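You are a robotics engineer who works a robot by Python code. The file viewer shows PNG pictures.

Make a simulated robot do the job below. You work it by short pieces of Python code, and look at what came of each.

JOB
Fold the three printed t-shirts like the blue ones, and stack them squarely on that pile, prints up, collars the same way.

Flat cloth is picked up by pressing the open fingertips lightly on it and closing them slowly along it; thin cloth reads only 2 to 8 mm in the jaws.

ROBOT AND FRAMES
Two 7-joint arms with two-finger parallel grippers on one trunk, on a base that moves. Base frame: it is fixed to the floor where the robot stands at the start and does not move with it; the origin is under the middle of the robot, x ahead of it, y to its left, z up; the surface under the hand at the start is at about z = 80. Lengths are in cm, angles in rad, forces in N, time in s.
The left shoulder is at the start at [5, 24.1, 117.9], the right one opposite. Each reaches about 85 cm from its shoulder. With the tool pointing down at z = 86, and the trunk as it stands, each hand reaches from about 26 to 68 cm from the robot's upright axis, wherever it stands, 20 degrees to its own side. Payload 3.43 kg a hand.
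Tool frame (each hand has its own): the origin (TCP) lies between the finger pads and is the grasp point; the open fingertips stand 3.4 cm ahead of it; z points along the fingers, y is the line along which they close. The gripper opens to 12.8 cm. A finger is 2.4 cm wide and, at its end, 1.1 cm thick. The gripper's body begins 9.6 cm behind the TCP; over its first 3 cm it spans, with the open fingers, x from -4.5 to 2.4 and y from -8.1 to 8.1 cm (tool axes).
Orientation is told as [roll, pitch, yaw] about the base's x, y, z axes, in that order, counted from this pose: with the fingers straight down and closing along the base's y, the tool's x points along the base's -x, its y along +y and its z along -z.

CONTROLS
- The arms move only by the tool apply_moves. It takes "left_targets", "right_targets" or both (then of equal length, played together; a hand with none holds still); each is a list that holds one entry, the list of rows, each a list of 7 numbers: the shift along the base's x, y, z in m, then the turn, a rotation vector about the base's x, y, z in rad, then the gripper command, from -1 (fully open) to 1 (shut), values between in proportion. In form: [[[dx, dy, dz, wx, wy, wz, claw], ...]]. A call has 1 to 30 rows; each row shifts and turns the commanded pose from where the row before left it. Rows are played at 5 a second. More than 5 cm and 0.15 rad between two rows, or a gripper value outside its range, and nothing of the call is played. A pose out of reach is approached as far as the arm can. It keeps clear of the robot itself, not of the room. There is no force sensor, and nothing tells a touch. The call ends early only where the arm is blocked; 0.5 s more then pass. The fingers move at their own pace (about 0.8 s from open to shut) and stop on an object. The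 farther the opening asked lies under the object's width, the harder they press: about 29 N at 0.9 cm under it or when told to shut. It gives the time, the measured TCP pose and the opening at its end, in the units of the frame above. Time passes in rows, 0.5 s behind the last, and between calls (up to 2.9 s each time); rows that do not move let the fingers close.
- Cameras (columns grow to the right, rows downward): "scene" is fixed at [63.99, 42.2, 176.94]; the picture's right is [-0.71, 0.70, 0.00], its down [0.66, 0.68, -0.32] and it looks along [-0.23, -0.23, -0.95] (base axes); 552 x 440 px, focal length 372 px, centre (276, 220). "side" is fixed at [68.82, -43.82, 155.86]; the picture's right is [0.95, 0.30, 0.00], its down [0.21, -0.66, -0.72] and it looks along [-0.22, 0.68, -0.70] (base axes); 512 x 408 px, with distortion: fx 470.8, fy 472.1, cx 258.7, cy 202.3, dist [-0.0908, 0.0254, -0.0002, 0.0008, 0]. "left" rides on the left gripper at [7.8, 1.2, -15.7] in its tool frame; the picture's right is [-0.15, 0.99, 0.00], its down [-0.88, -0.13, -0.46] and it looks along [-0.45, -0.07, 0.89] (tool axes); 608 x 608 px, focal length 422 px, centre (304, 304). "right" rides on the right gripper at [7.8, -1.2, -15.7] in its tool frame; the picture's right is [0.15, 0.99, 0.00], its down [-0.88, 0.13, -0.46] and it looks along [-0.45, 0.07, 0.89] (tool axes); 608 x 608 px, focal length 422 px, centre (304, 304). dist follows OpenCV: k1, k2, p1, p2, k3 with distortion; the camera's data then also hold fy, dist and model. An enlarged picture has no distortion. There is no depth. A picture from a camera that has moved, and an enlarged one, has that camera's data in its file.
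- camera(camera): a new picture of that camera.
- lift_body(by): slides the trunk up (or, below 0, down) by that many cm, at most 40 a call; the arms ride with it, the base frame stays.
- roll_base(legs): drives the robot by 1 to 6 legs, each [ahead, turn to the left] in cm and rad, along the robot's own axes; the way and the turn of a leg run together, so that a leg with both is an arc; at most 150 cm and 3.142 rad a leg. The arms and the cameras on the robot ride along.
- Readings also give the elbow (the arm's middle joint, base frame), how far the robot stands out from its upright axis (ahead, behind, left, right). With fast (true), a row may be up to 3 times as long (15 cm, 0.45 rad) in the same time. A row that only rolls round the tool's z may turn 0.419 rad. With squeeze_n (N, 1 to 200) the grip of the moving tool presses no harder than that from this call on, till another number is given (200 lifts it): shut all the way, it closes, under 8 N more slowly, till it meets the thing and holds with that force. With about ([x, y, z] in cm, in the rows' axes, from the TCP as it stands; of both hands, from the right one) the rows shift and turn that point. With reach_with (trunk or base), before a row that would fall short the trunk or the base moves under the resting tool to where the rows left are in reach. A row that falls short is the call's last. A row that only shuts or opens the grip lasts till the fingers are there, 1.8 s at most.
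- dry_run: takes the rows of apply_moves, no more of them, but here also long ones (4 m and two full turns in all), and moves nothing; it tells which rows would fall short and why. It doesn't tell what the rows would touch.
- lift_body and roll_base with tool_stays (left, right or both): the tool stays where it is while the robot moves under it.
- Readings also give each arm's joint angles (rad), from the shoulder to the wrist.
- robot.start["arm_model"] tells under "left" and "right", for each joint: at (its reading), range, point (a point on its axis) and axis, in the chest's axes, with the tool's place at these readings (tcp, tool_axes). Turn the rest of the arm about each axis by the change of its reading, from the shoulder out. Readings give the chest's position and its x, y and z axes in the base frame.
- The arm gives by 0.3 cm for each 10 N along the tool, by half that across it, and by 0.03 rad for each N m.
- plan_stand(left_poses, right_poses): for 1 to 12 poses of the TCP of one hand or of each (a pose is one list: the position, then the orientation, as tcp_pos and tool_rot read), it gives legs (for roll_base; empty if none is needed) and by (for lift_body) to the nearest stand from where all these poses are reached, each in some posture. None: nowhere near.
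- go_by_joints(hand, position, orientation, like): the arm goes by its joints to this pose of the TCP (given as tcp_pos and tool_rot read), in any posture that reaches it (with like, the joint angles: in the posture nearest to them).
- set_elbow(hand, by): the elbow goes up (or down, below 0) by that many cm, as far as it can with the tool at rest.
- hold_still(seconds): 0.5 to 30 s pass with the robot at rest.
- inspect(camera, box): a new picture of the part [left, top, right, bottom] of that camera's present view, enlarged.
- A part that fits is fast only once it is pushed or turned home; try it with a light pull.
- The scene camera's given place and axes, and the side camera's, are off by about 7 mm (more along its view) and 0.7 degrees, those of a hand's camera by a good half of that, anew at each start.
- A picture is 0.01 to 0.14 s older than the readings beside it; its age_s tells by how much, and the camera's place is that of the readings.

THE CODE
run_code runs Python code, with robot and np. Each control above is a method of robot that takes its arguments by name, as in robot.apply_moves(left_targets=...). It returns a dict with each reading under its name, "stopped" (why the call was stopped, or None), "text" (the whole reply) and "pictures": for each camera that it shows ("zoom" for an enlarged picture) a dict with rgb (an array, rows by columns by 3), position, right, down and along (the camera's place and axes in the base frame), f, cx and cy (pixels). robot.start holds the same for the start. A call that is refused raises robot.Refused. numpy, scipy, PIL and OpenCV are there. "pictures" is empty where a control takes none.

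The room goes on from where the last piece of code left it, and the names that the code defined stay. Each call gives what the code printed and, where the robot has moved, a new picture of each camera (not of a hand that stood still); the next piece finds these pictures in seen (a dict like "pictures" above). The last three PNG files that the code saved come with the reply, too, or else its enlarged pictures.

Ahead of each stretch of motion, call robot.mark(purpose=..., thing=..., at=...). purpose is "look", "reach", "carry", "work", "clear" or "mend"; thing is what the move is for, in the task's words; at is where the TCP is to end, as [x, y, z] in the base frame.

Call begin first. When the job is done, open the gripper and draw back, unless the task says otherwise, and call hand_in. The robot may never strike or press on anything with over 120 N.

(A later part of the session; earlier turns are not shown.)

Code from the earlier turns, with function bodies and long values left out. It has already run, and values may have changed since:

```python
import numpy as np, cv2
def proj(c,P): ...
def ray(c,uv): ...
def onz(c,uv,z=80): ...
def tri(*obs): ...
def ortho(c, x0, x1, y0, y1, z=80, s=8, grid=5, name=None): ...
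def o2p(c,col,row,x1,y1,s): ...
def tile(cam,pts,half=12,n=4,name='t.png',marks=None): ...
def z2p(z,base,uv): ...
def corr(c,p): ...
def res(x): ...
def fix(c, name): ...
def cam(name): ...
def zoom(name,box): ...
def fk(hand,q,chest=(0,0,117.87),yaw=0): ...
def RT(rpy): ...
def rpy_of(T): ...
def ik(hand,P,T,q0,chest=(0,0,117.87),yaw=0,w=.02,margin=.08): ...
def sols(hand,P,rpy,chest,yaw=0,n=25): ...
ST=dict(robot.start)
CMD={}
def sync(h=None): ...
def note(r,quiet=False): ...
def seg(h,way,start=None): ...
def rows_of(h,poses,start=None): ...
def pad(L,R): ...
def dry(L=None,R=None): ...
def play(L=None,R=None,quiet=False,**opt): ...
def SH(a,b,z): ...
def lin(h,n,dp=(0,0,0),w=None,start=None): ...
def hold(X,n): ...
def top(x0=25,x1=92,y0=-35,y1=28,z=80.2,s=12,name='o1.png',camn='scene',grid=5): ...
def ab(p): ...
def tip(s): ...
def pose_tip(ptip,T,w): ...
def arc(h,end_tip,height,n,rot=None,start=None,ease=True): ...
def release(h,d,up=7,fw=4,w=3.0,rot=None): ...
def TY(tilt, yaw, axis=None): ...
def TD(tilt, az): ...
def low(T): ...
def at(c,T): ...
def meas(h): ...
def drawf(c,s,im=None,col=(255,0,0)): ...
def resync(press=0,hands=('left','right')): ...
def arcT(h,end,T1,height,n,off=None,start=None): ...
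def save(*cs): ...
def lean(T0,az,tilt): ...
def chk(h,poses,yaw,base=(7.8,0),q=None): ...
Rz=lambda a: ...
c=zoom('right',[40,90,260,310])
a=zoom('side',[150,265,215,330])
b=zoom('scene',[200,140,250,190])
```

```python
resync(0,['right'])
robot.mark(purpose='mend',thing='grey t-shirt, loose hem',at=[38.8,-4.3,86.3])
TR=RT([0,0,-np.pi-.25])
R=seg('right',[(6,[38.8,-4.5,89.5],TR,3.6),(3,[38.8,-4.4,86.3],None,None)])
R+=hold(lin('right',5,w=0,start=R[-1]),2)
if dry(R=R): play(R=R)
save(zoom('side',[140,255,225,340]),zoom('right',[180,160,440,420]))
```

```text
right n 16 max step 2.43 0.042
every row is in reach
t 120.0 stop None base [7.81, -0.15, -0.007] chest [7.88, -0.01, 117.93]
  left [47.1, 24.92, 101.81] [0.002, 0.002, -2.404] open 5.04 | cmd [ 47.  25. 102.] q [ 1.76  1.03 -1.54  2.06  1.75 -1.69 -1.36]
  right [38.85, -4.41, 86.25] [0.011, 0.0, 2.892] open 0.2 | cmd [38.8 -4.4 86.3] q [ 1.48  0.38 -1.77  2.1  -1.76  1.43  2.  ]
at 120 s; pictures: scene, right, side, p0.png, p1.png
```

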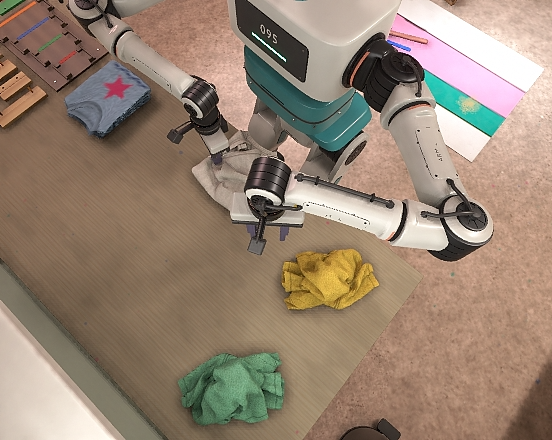

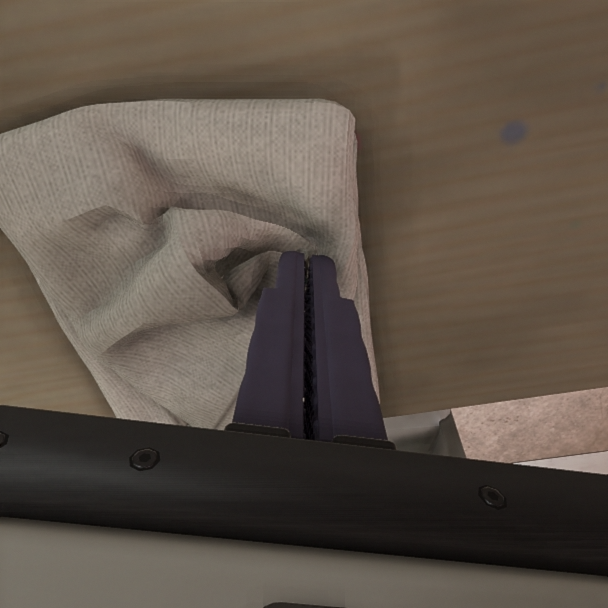

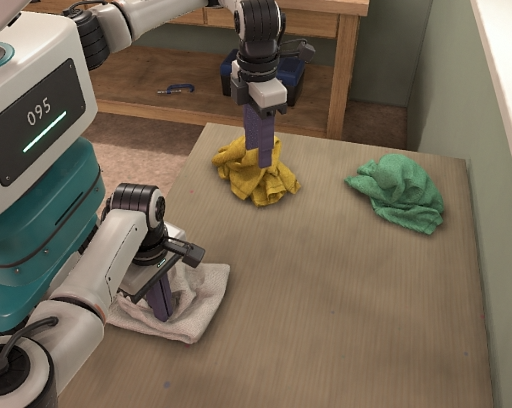

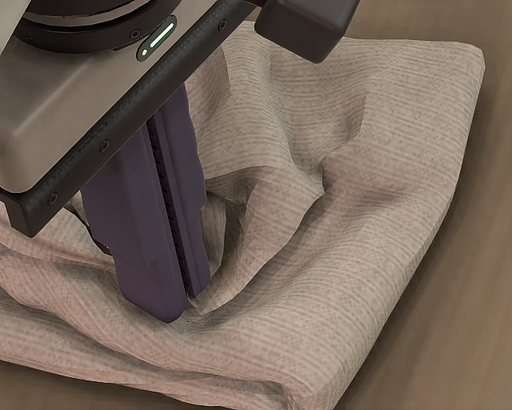

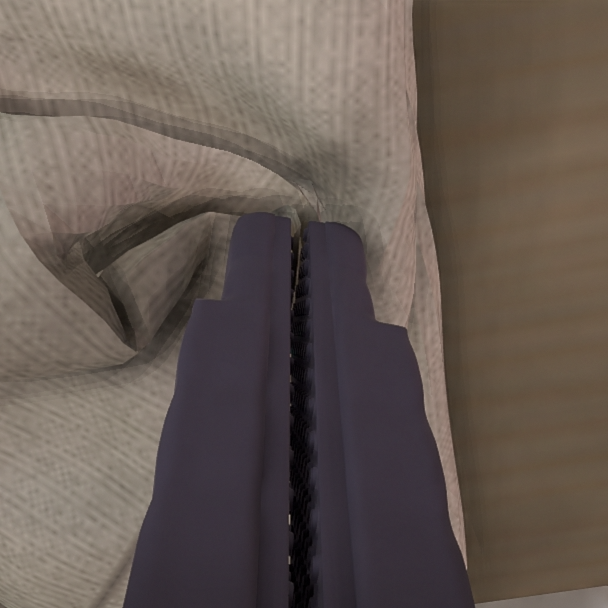

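```python
robot.mark(purpose='mend',thing='grey t-shirt, open the lower half out',at=[65,2,86])
TR=TD(.35,.05)
R=seg('right',[(6,[41,-1,99],TD(.1,-.1),None),(5,[50,1.5,100],TD(.25,0),None),(8,at([66,2,83],TR),TR,None)])
if dry(R=R): play(R=R)
save(zoom('side',[110,230,370,408]),zoom('scene',[130,130,280,260]))
```

```text
right n 19 max step 3.44 0.036
every row is in reach
t 124.3 stop None base [7.81, -0.15, -0.007] chest [7.87, -0.02, 117.94]
  left [47.09, 24.91, 101.82] [0.002, 0.002, -2.404] open 5.04 | cmd [ 47.  25. 102.] q [ 1.76  1.03 -1.54  2.06  1.75 -1.69 -1.36]
  right [65.7, 1.9, 86.45] [0.008, 0.354, -3.096] open 0.19 | cmd [65.77  1.99 86.53] q [ 1.48  0.07 -1.74  1.21 -1.94  1.23  1.2 ]
at 125 s; pictures: scene, right, side, p0.png, p1.png
```

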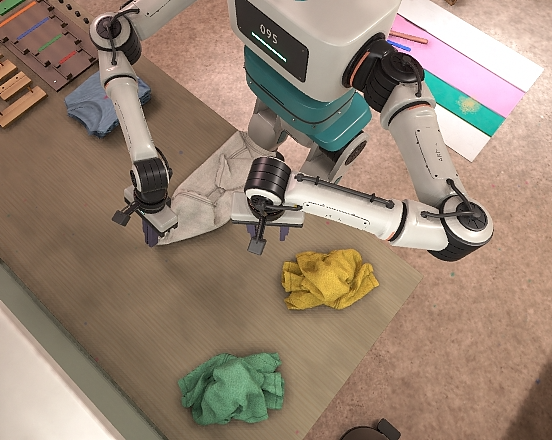

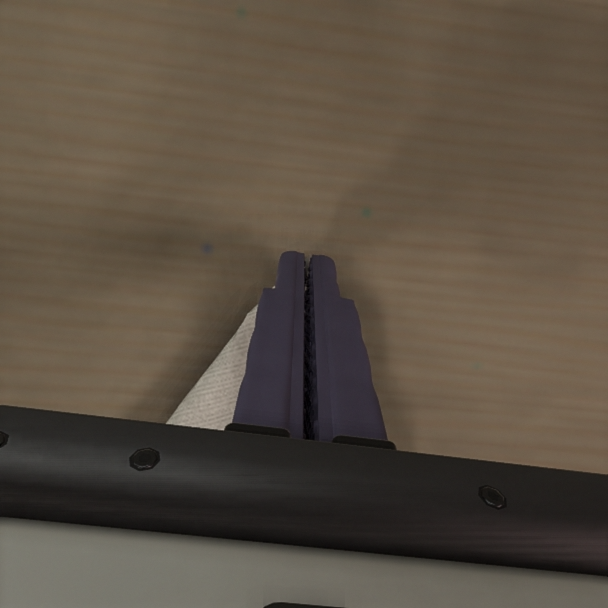

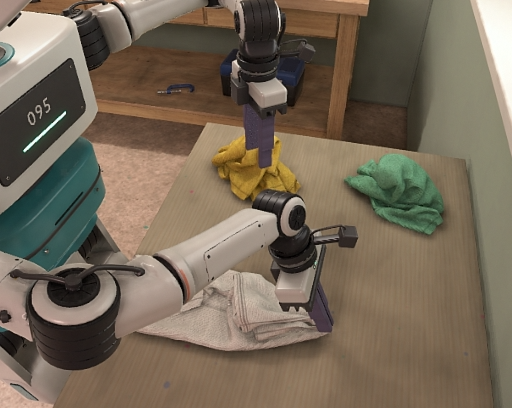

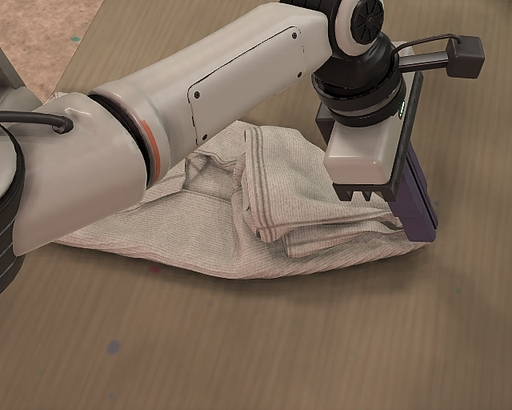

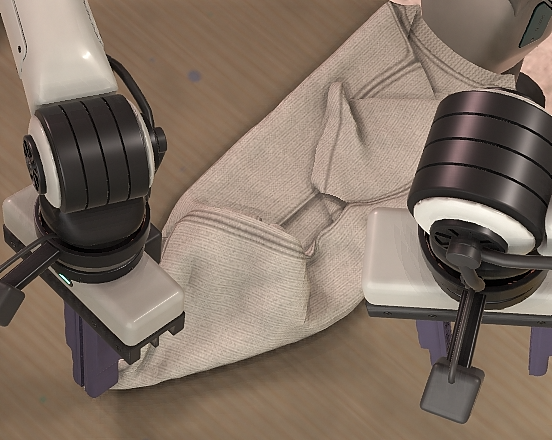

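```python
robot.mark(purpose='clear',thing='grey t-shirt, hem',at=[60,-16,96])
p=CMD['right']['p']
R=seg('right',[(2,p+[.7,0,-1.6],None,None),(3,p+[.7,0,-1.8],None,3),(3,p+[1.2,-1,4],None,None),(7,[60,-17,96],TD(0,0),3.4)])
if dry(R=R): play(R=R)
a=zoom('side',[190,255,345,370]);b=zoom('scene',[145,165,235,255]);save(a,b);ortho(b,40,72,-16,18,z=83,s=25,grid=1,name='o1.png');
```

```text
right n 15 max step 4.33 0.051
every row is in reach
t 128.6 stop None base [7.81, -0.15, -0.007] chest [7.87, -0.03, 117.95]
  left [47.09, 24.91, 101.82] [0.002, 0.002, -2.404] open 5.04 | cmd [ 47.  25. 102.] q [ 1.76  1.03 -1.54  2.06  1.75 -1.69 -1.36]
  right [59.98, -16.97, 95.7] [0.007, -0.002, 3.133] open 3.4 | cmd [ 60. -17.  96.] q [ 1.62  0.57 -1.6   1.48 -1.53  1.58  0.92]
at 129 s; pictures: scene, right, side, p0.png, p1.png, o1.png
```

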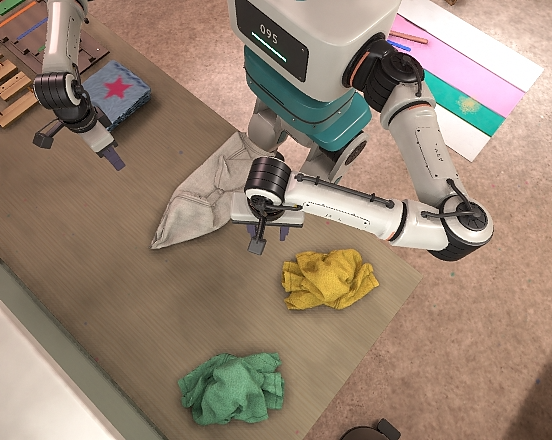

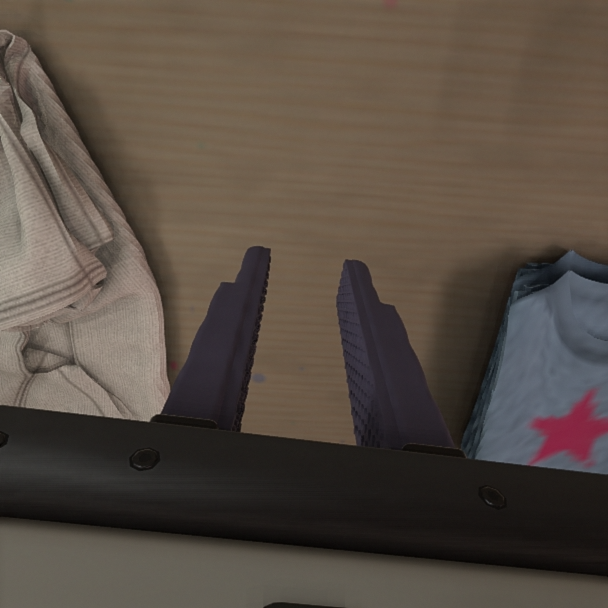

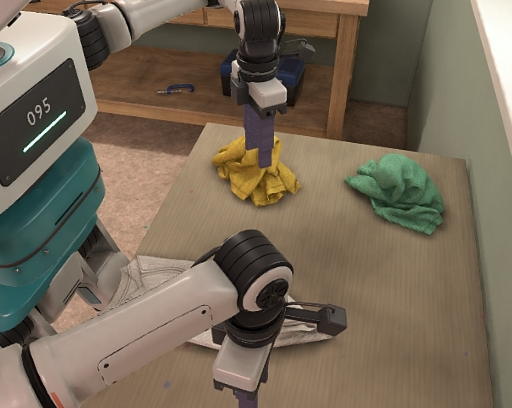

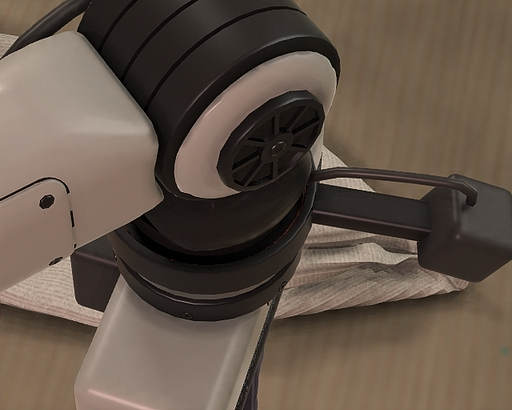

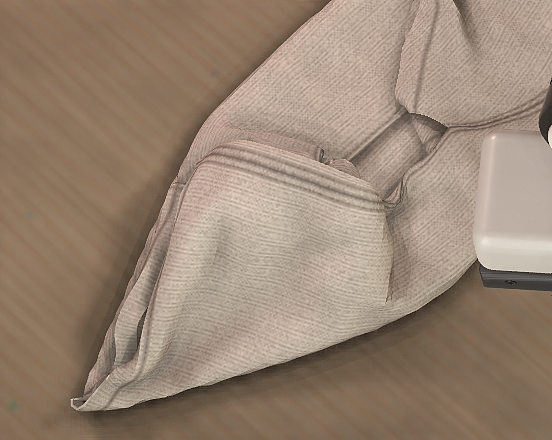

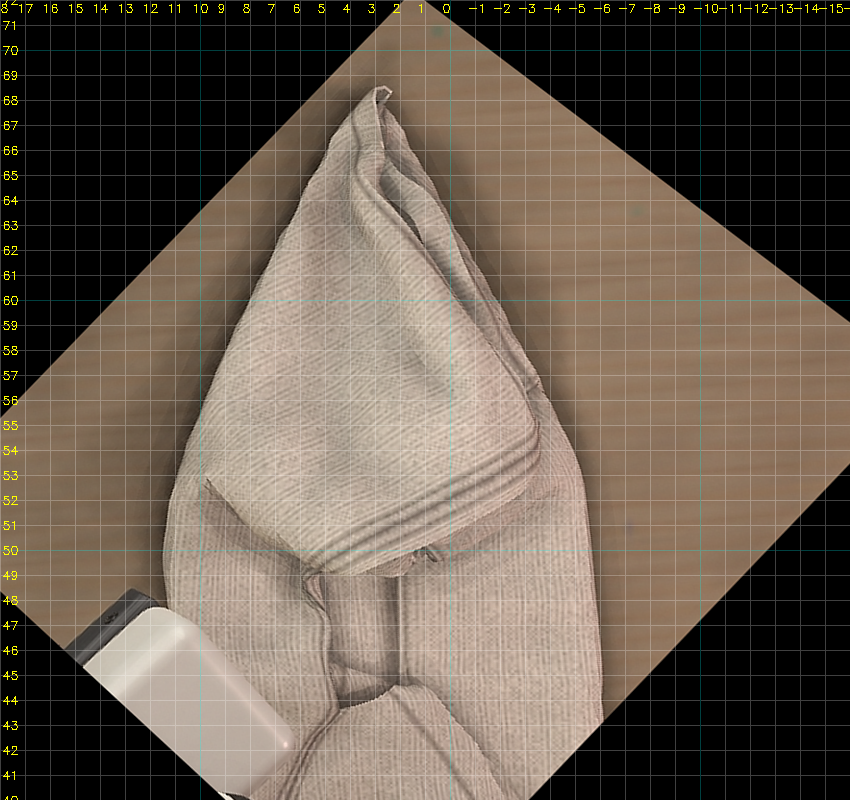

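```python
c=zoom('right',[0,180,180,360])
resync()
robot.mark(purpose='mend',thing='grey t-shirt, left hem corner',at=[54.8,-1,86.5])
TL=RT([0,0,np.radians(-65)])
L=seg('left',[(12,[54.8,-.8,91.5],TL,3.6)])
R=seg('right',[(8,[58,-22,96],None,None)])
if dry(L,R): play(L,R)
d=zoom('left',[170,130,470,430]);save(c,d)
```

```text
left n 12 max step 2.4 0.106
right n 12 max step 0.68 0.0
every row is in reach
t 131.7 stop None base [7.81, -0.15, -0.007] chest [7.91, -0.15, 118.54]
  left [54.8, -0.83, 91.45] [-0.001, -0.004, -1.127] open 3.67 | cmd [54.8 -0.8 91.5] q [ 1.56  0.17 -1.67  1.43  1.58 -1.46  0.14]
  right [57.95, -21.97, 96.23] [0.007, 0.0, 3.135] open 3.4 | cmd [ 58. -22.  96.] q [ 1.62  0.74 -1.6   1.61 -1.54  1.58  0.88]
at 132 s; pictures: scene, right, left, side, p0.png, p1.png
```

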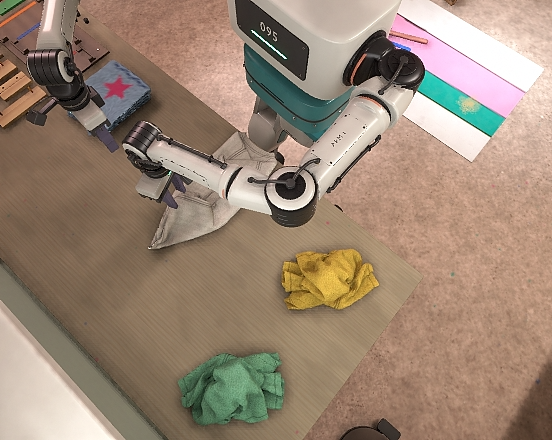

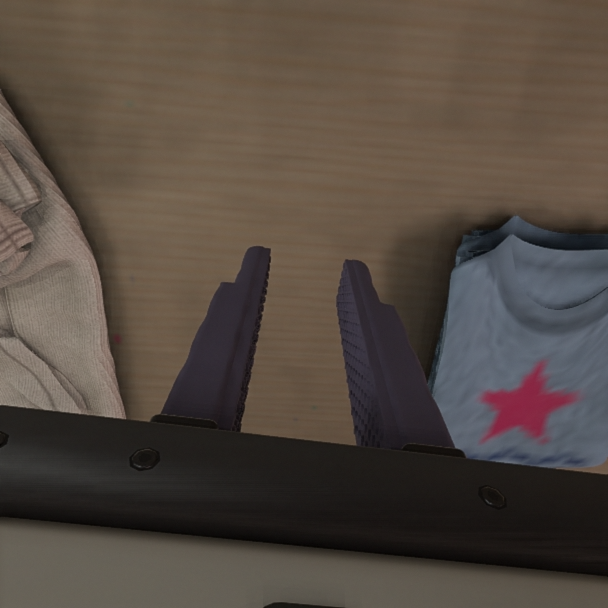

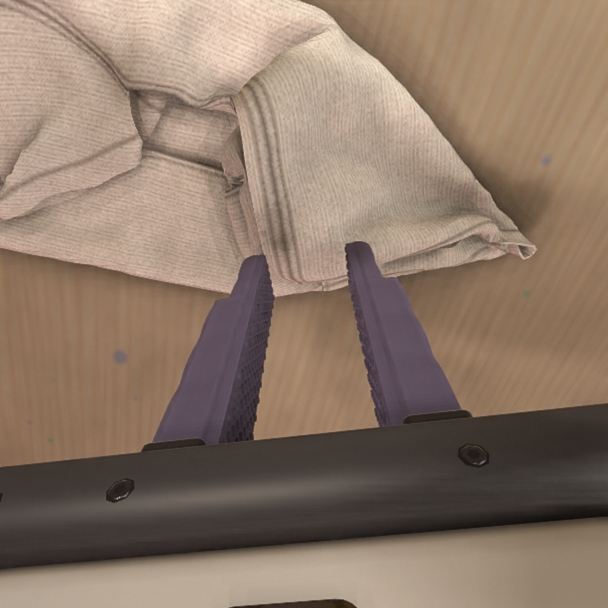

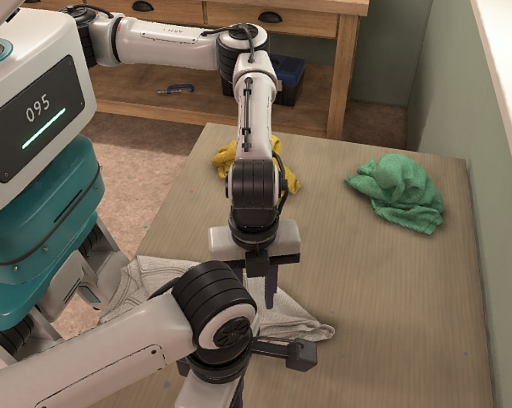

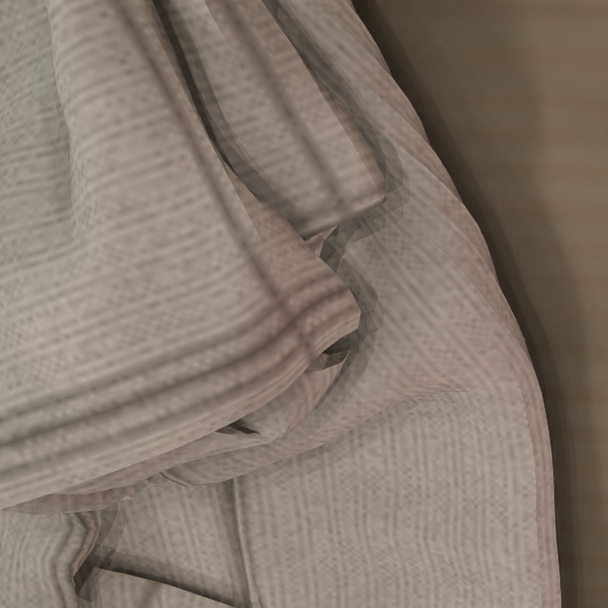

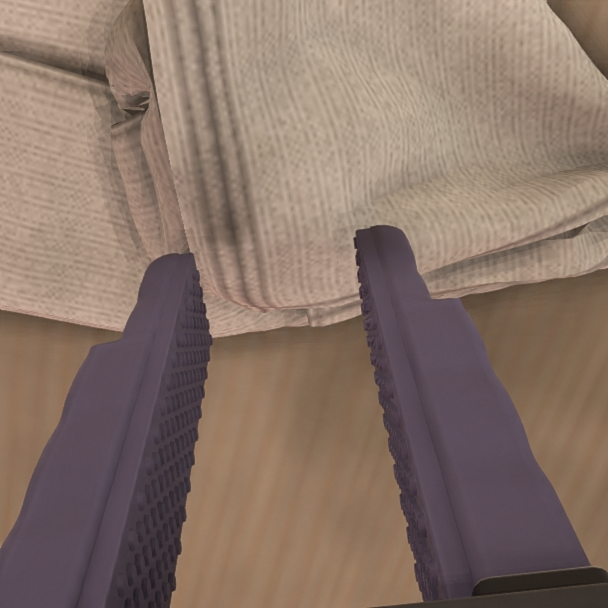

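```python
print('right corner',tri((c,(385,199)),(d,(309,322))))
print('left hem/seam crossing',tri((c,(292,312)),(d,(246,304))),tri((c,(292,312)),(b,(205,158))))
print('dark knot',tri((c,(238,428)),(d,(134,112))))
# seam line height: intersect the planes through the seam seen from two cameras
def line3(c1,p1,p2,c2,q1,q2):
    o,d1=ray(c1,p1);_,d2=ray(c1,p2);o2,e1=ray(c2,q1);_,e2=ray(c2,q2);n=np.cross(e1,e2)
    return [(o+dd*((o2-o)@n)/(dd@n)).round(2) for dd in(d1,d2)]
print(line3(c,(60,440),(230,362),d,(195,80),(228,225)))
print('left corner',onz(c,(360,312),83.3))
```

```text
right corner (array([56.69, -3.79, 82.09]), [0.02, 0.02])
left hem/seam crossing (array([54.59, -2.73, 84.17]), [0.24, 0.24]) (array([54.79, -2.78, 84.42]), [0.14, 0.14])
dark knot (array([49.8 ,  0.62, 80.63]), [0.02, 0.02])
[array([53.12,  0.35, 87.35]), array([53.7 , -1.47, 84.55])]
left corner [54.58 -3.61 83.3 ]
at 132 s; pictures: none, as the robot has not moved
```

```python
resync(0,['left'])
L=seg('left',[(5,[54.8,-1.5,86.6],None,3.4)])
L+=hold(lin('left',5,w=0,start=L[-1]),2)
play(L=L); w=ST['left_opening']
if w>.12:
    TL=TD(.0,np.pi)   # camera on my side
    TL=lean(RT([0,0,0]),0,.15)
    robot.mark(purpose='mend',thing='grey t-shirt, spread the hem',at=[64,15,89])
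    L=seg('left',[(5,[56.5,3,93],RT([0,0,-.8]),None),(7,[63,13.5,90],TL,None)])
    if dry(L=L): play(L=L)
a=zoom('side',[190,235,355,370]);b=zoom('scene',[135,165,245,275]);save(a,b)
```

```text
t 135.4 stop None base [7.81, -0.15, -0.007] chest [7.9, -0.14, 118.54]
  left [54.79, -1.24, 86.65] [-0.001, -0.002, -1.127] open 0.36 | cmd [54.8 -1.5 86.6] q [ 1.48  0.13 -1.71  1.38  1.51 -1.4   0.13]
  right [57.95, -21.97, 96.24] [0.007, 0.0, 3.135] open 3.4 | cmd [ 58. -22.  96.] q [ 1.62  0.74 -1.6   1.61 -1.54  1.58  0.88]
left n 12 max step 2.45 0.116
every row is in reach
t 138.3 stop None base [7.81, -0.15, -0.007] chest [7.84, 0.01, 118.15]
  left [62.9, 13.68, 89.96] [0.004, -0.146, -0.009] open 0.35 | cmd [63.  13.5 90. ] q [ 1.53  0.5  -1.67  1.47  1.42 -1.37  0.99]
  right [57.93, -21.98, 96.21] [0.007, 0.0, 3.135] open 3.4 | cmd [ 58. -22.  96.] q [ 1.62  0.74 -1.6   1.61 -1.54  1.58  0.88]
at 138 s; pictures: scene, left, side, p0.png, p1.png
```

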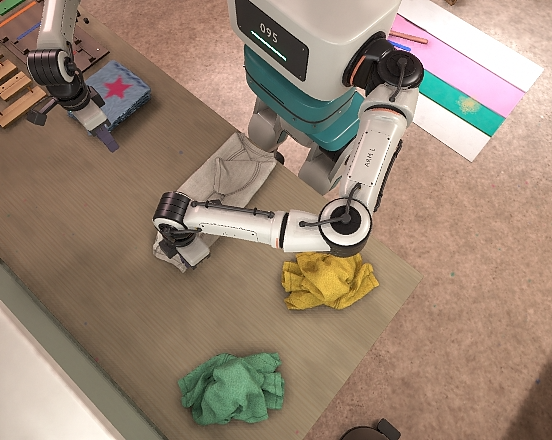

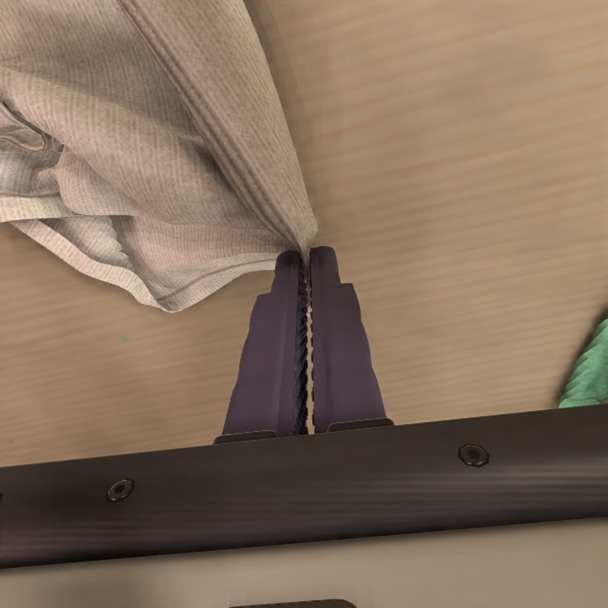

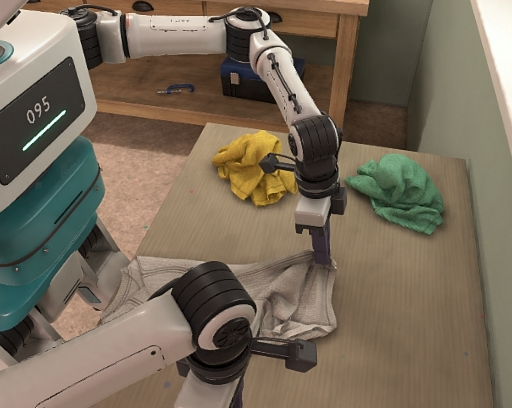

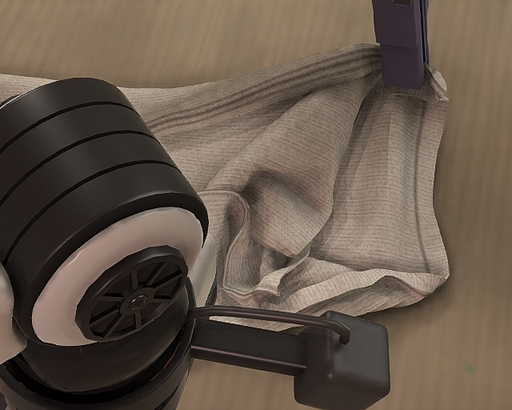

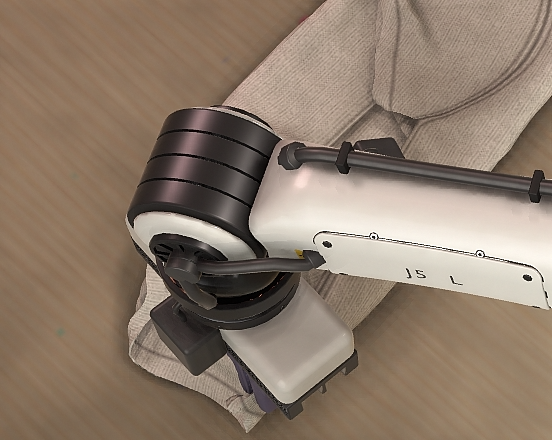

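```python
resync(0,['right'])
robot.mark(purpose='mend',thing='grey t-shirt, right hem corner',at=[57,-3,85])
TR=RT([0,0,np.radians(-238)])
R=seg('right',[(9,[56.5,-5,91],TR,3.4)])
if dry(R=R): play(R=R)
c=zoom('right',[150,100,450,400]);d=zoom('left',[0,60,240,300]);save(c,d)
```

```text
right n 9 max step 1.98 0.112
every row is in reach
t 141.0 stop None base [7.81, -0.15, -0.007] chest [7.85, 0.01, 118.15]
  left [62.88, 13.67, 90.0] [0.004, -0.145, -0.004] open 0.35 | cmd [63.  13.5 90. ] q [ 1.53  0.49 -1.67  1.47  1.42 -1.38  0.99]
  right [56.59, -5.05, 90.91] [-0.003, 0.0, 2.127] open 3.4 | cmd [56.5 -5.  91. ] q [ 1.52  0.32 -1.62  1.49 -1.61  1.5   2.18]
at 141 s; pictures: scene, right, side, p0.png, p1.png
```

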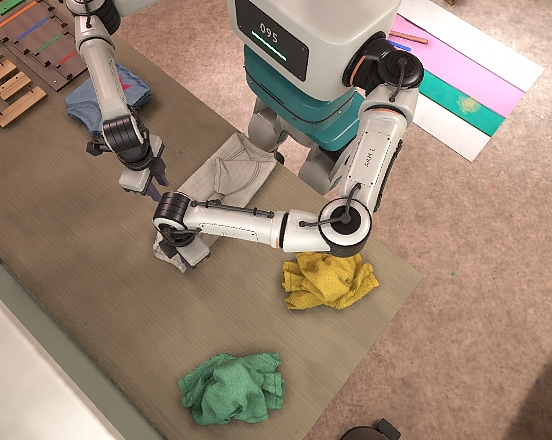

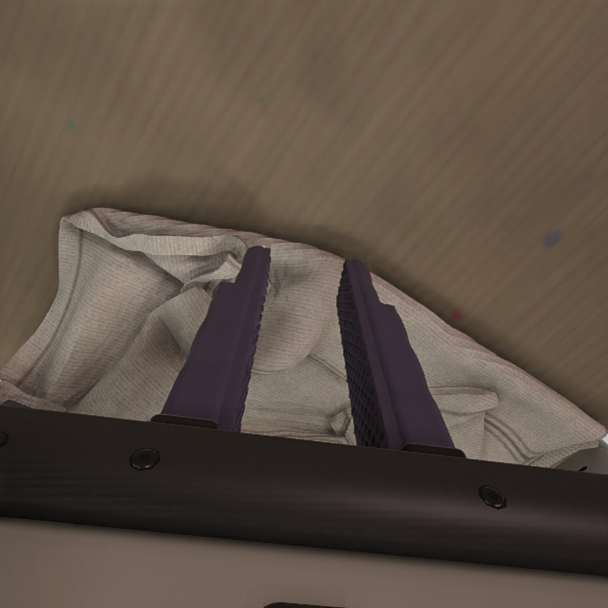

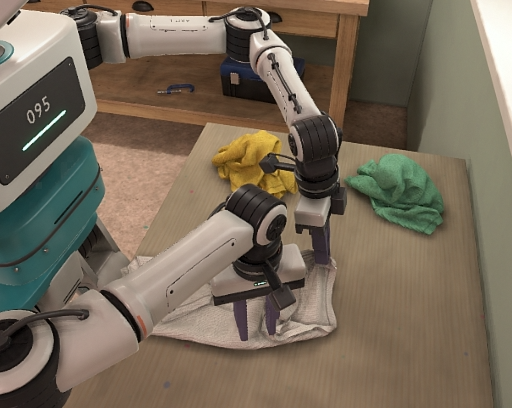

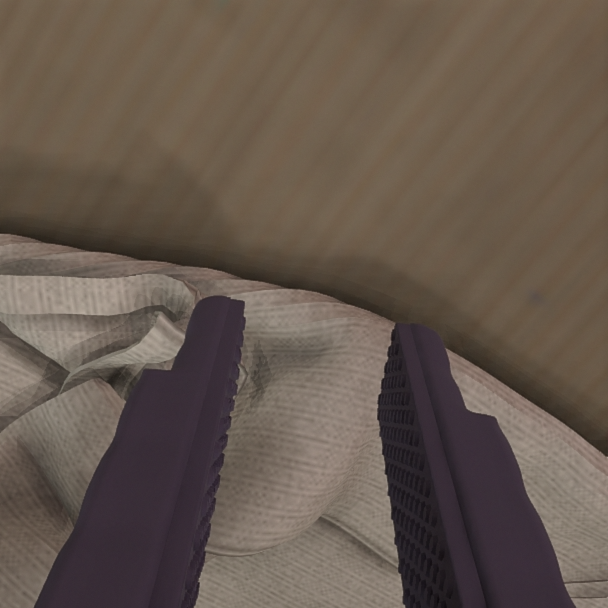

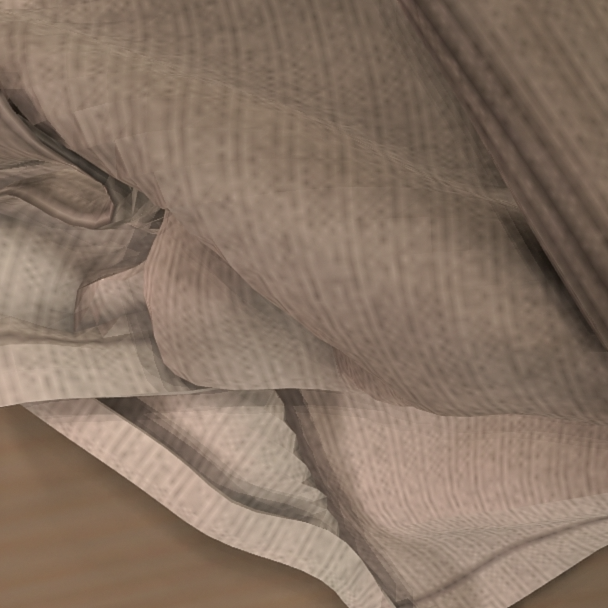

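```python
a2=zoom('side',[235,295,315,360]);save(a2)
print(tri((a,(222,291)),(c,(200,305))),onz(a,(222,291),82.1))
print('back hem',tri((a,(264,277)),(c,(160,314))))
im=ortho(a,48,72,-10,14,z=82,s=30,grid=1,name='o1.png')
```

```text
(array([58.28, -4.4 , 86.92]), [1.15, 1.15]) [56.32 -1.93 82.1 ]
back hem (array([59.81, -4.39, 89.24]), [0.4, 0.4])
at 141 s; pictures: p0.png, o1.png
```

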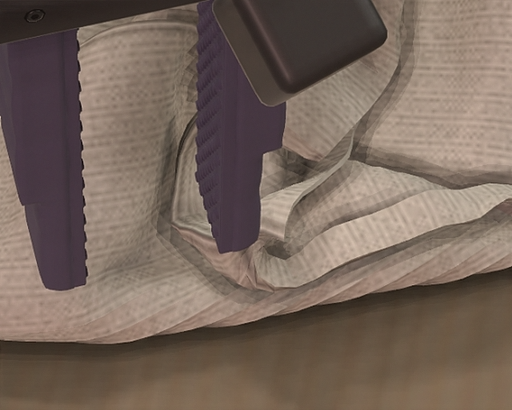

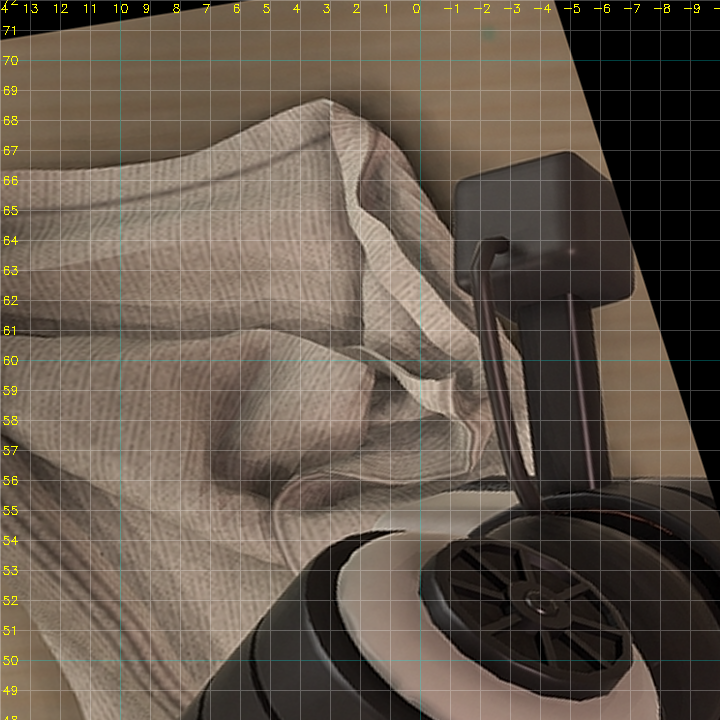

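```python
c2=zoom('right',[170,205,270,305]);save(c2)
for p in[(255,255),(175,227),(290,262),(275,205),(352,135)]: print(p,onz(a2,p,82).round(1),onz(a2,p,83).round(1))
for p in[(195,295),(160,314),(70,378),(100,295)]: print(p,onz(c,p,82).round(1),onz(c,p,83).round(1))
```

```text
(255, 255) [58.8 -1.9 82. ] [58.9 -2.4 83. ]
(175, 227) [56.4 -1.7 82. ] [56.6 -2.3 83. ]
(290, 262) [59.8 -1.8 82. ] [59.9 -2.4 83. ]
(275, 205) [58.9 -0.2 82. ] [59.  -0.8 83. ]
(352, 135) [60.4  2.7 82. ] [60.5  2.  83. ]
(195, 295) [59.1 -2.5 82. ] [59.2 -2.9 83. ]
(160, 314) [59.5 -1.4 82. ] [59.6 -1.8 83. ]
(70, 378) [60.4  2.2 82. ] [60.5  1.6 83. ]
(100, 295) [61.2 -0.7 82. ] [61.2 -1.1 83. ]
at 141 s; pictures: p0.png
```

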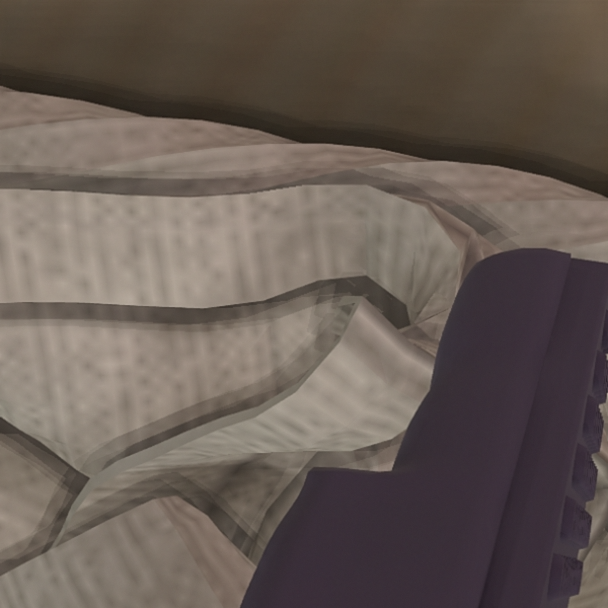

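```python
resync(0,['right'])
TR=RT([0,0,np.radians(-246)])
R=seg('right',[(3,[58.1,-2.1,87.5],TR,4.2),(3,[58.2,-2.0,84.6],None,None)])
R+=hold(lin('right',6,w=0,start=R[-1]),2)
if dry(R=R): play(R=R)
if ST['right_opening']>.12:
    robot.mark(purpose='mend',thing='grey t-shirt, spread the hem',at=[65,-11,88])
    R=seg('right',[(4,[59.5,-3.5,90],RT([0,0,np.radians(-225)]),None),(6,[64.3,-10,88.5],TD(.15,.03),None)])
    L=seg('left',[(10,[64.3,16,88.5],None,None)])
    if dry(L,R): play(L,R)
a=zoom('side',[190,235,355,390]);b=zoom('scene',[115,145,245,285]);save(a,b)
```

```text
right n 14 max step 1.97 0.046
every row is in reach
t 145.4 stop None base [7.81, -0.15, -0.007] chest [7.84, 0.01, 118.15]
  left [62.88, 13.67, 89.97] [0.004, -0.145, -0.002] open 0.35 | cmd [63.  13.5 90. ] q [ 1.53  0.49 -1.67  1.47  1.42 -1.38  0.99]
  right [58.07, -2.02, 84.63] [0.003, -0.001, 1.997] open 0.36 | cmd [58.2 -2.  84.6] q [ 1.42  0.18 -1.67  1.28 -1.68  1.41  2.26]
left n 10 max step 0.32 0.0
right n 10 max step 1.98 0.138
every row is in reach
t 147.9 stop None base [7.81, -0.15, -0.007] chest [7.84, 0.01, 118.15]
  left [64.24, 16.1, 88.62] [0.003, -0.145, -0.002] open 0.35 | cmd [64.3 16.  88.5] q [ 1.5   0.52 -1.67  1.42  1.41 -1.34  0.92]
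  right [64.36, -9.88, 88.62] [0.0, 0.153, -3.108] open 0.33 | cmd [ 64.3 -10.   88.5] q [ 1.51  0.38 -1.67  1.35 -1.73  1.34  0.97]
at 148 s; pictures: scene, right, left, side, p0.png, p1.png
```

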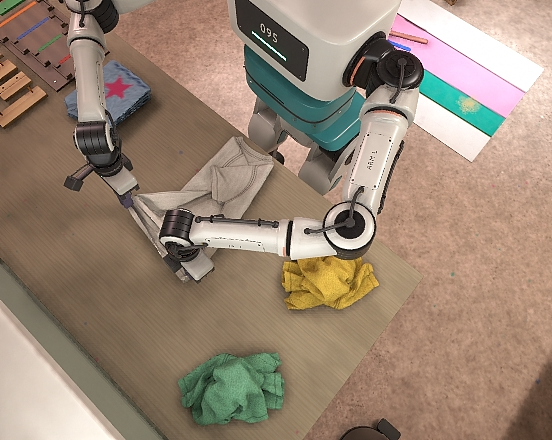

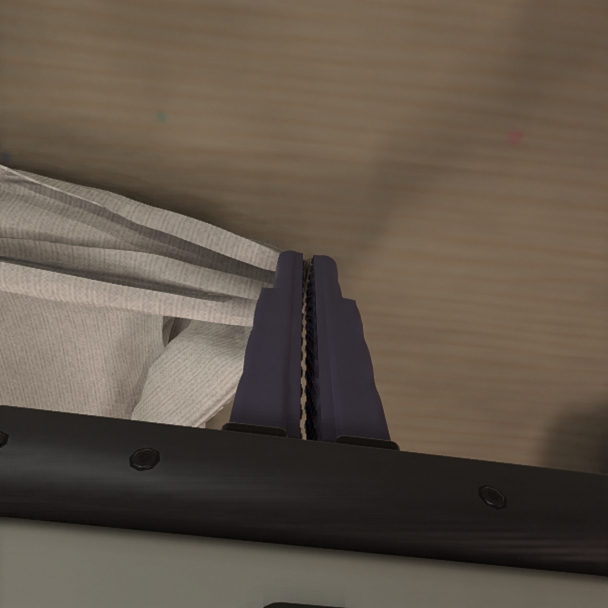

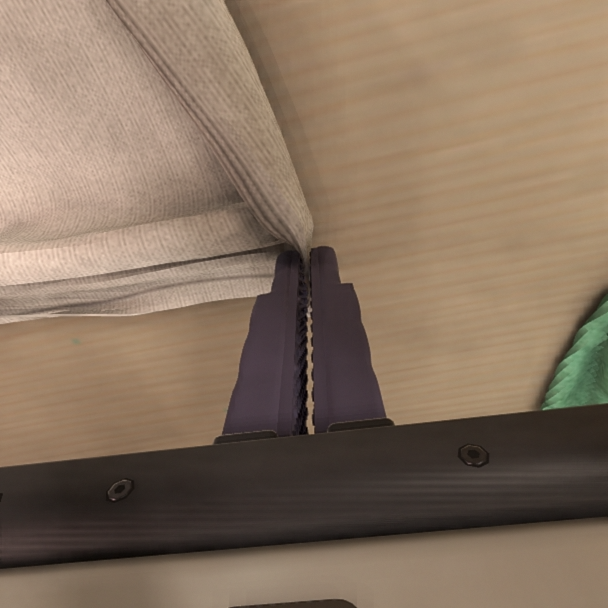

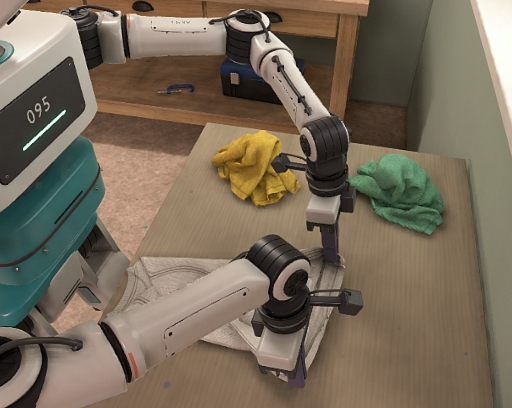

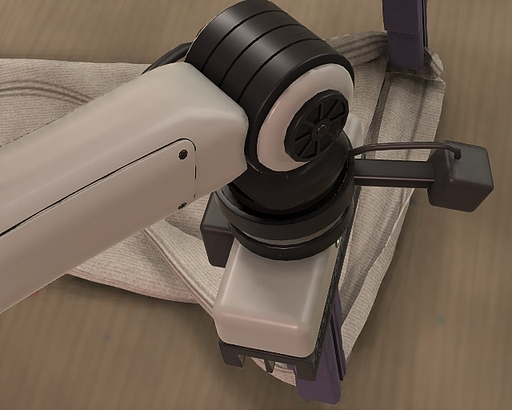

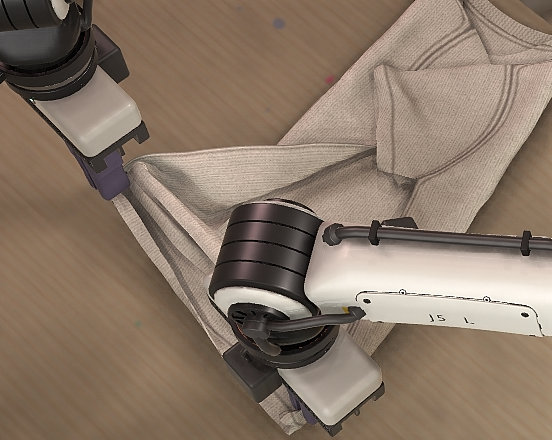

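```python
resync()
L=seg('left',[(6,[66.6,17.3,85.2],None,None)]);R=seg('right',[(6,[67.6,-10.6,85.2],None,None)])
if dry(L,R): play(L,R)
a=zoom('side',[190,235,375,400]);b=zoom('scene',[105,145,245,295]);save(a,b);top(x0=18,x1=76,y0=-22,y1=26,s=16,z=80.8);
```

```text
left n 6 max step 0.72 0.0
right n 6 max step 0.79 0.0
every row is in reach
t 150.4 stop None base [7.81, -0.15, -0.007] chest [7.88, 0.05, 117.97]
  left [66.67, 17.1, 85.15] [0.0, -0.149, 0.0] open 0.36 | cmd [66.6 17.3 85.2] q [ 1.46  0.48 -1.7   1.26  1.42 -1.27  0.82]
  right [67.54, -10.56, 85.05] [-0.003, 0.153, -3.109] open 0.35 | cmd [ 67.6 -10.6  85.2] q [ 1.44  0.3  -1.68  1.13 -1.73  1.28  0.84]
at 150 s; pictures: scene, right, left, side, p0.png, p1.png, o1.png
```

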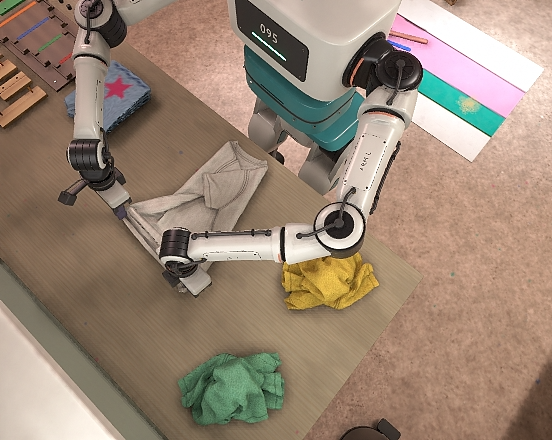

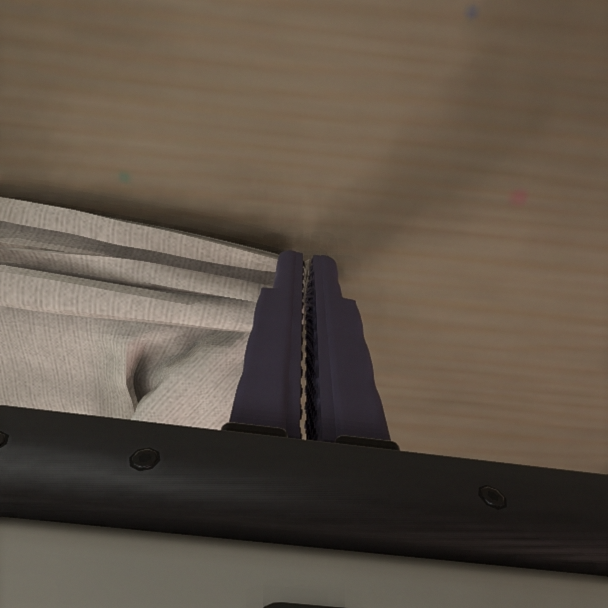

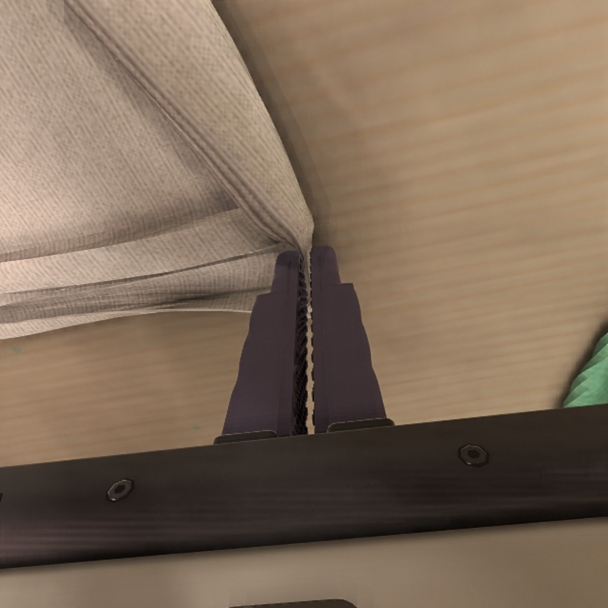

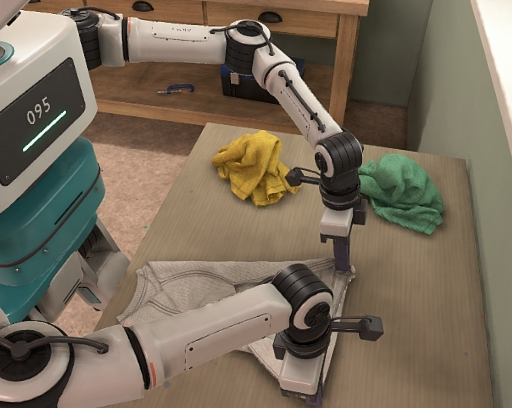

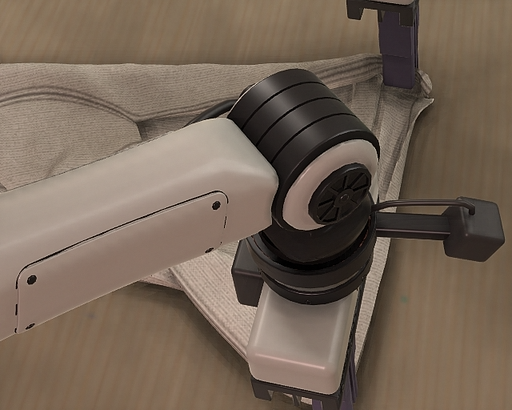

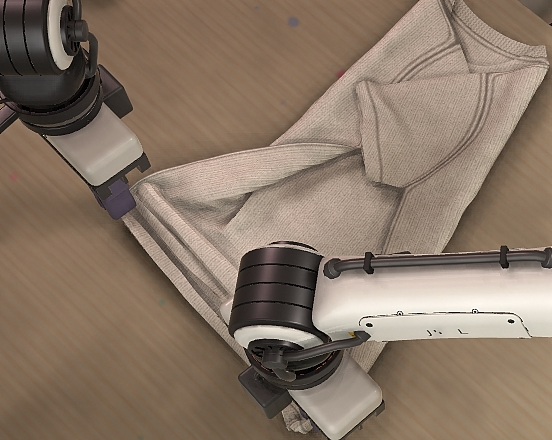

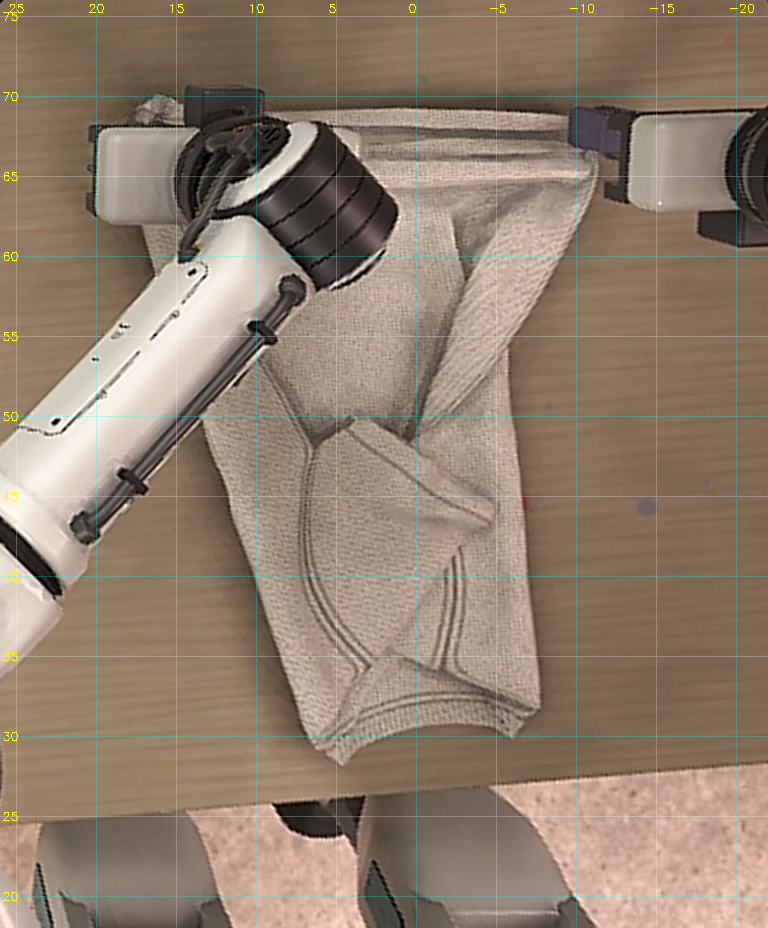

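```python
resync()
robot.mark(purpose='work',thing='grey t-shirt, fold hem corners in',at=[71,10,85])
TL=lean(lean(RT([0,0,.12]),.12,.2),-np.pi/2,.2);TR=lean(TD(.2,.12),np.pi/2,.2)
L=arcT('left',[70.6,10.0,81.7],TL,3.6,13,off=[0,0,3.4]);R=arcT('right',[72.8,-.2,81.7],TR,3.6,13,off=[0,0,3.4])
if dry(L,R): play(L,R)
a=zoom('side',[190,235,395,400]);b=zoom('scene',[105,145,245,295]);save(a,b);top(x0=18,x1=82,y0=-22,y1=26,s=14,z=80.8);
```

```text
left n 13 max step 0.92 0.018
right n 13 max step 1.12 0.017
every row is in reach
t 153.7 stop None base [7.81, -0.15, -0.007] chest [7.89, 0.05, 117.92]
  left [69.85, 10.94, 84.91] [-0.201, -0.168, 0.158] open 0.35 | cmd [69.93 10.58 84.98] q [ 1.4   0.37 -1.61  1.1   1.47 -1.14  0.88]
  right [72.17, -1.06, 84.91] [-0.193, 0.223, -3.061] open 0.32 | cmd [72.13 -0.94 84.95] q [ 1.38  0.05 -1.57  0.74 -1.66  1.13  0.59]
at 154 s; pictures: scene, right, left, side, p0.png, p1.png, o1.png
```

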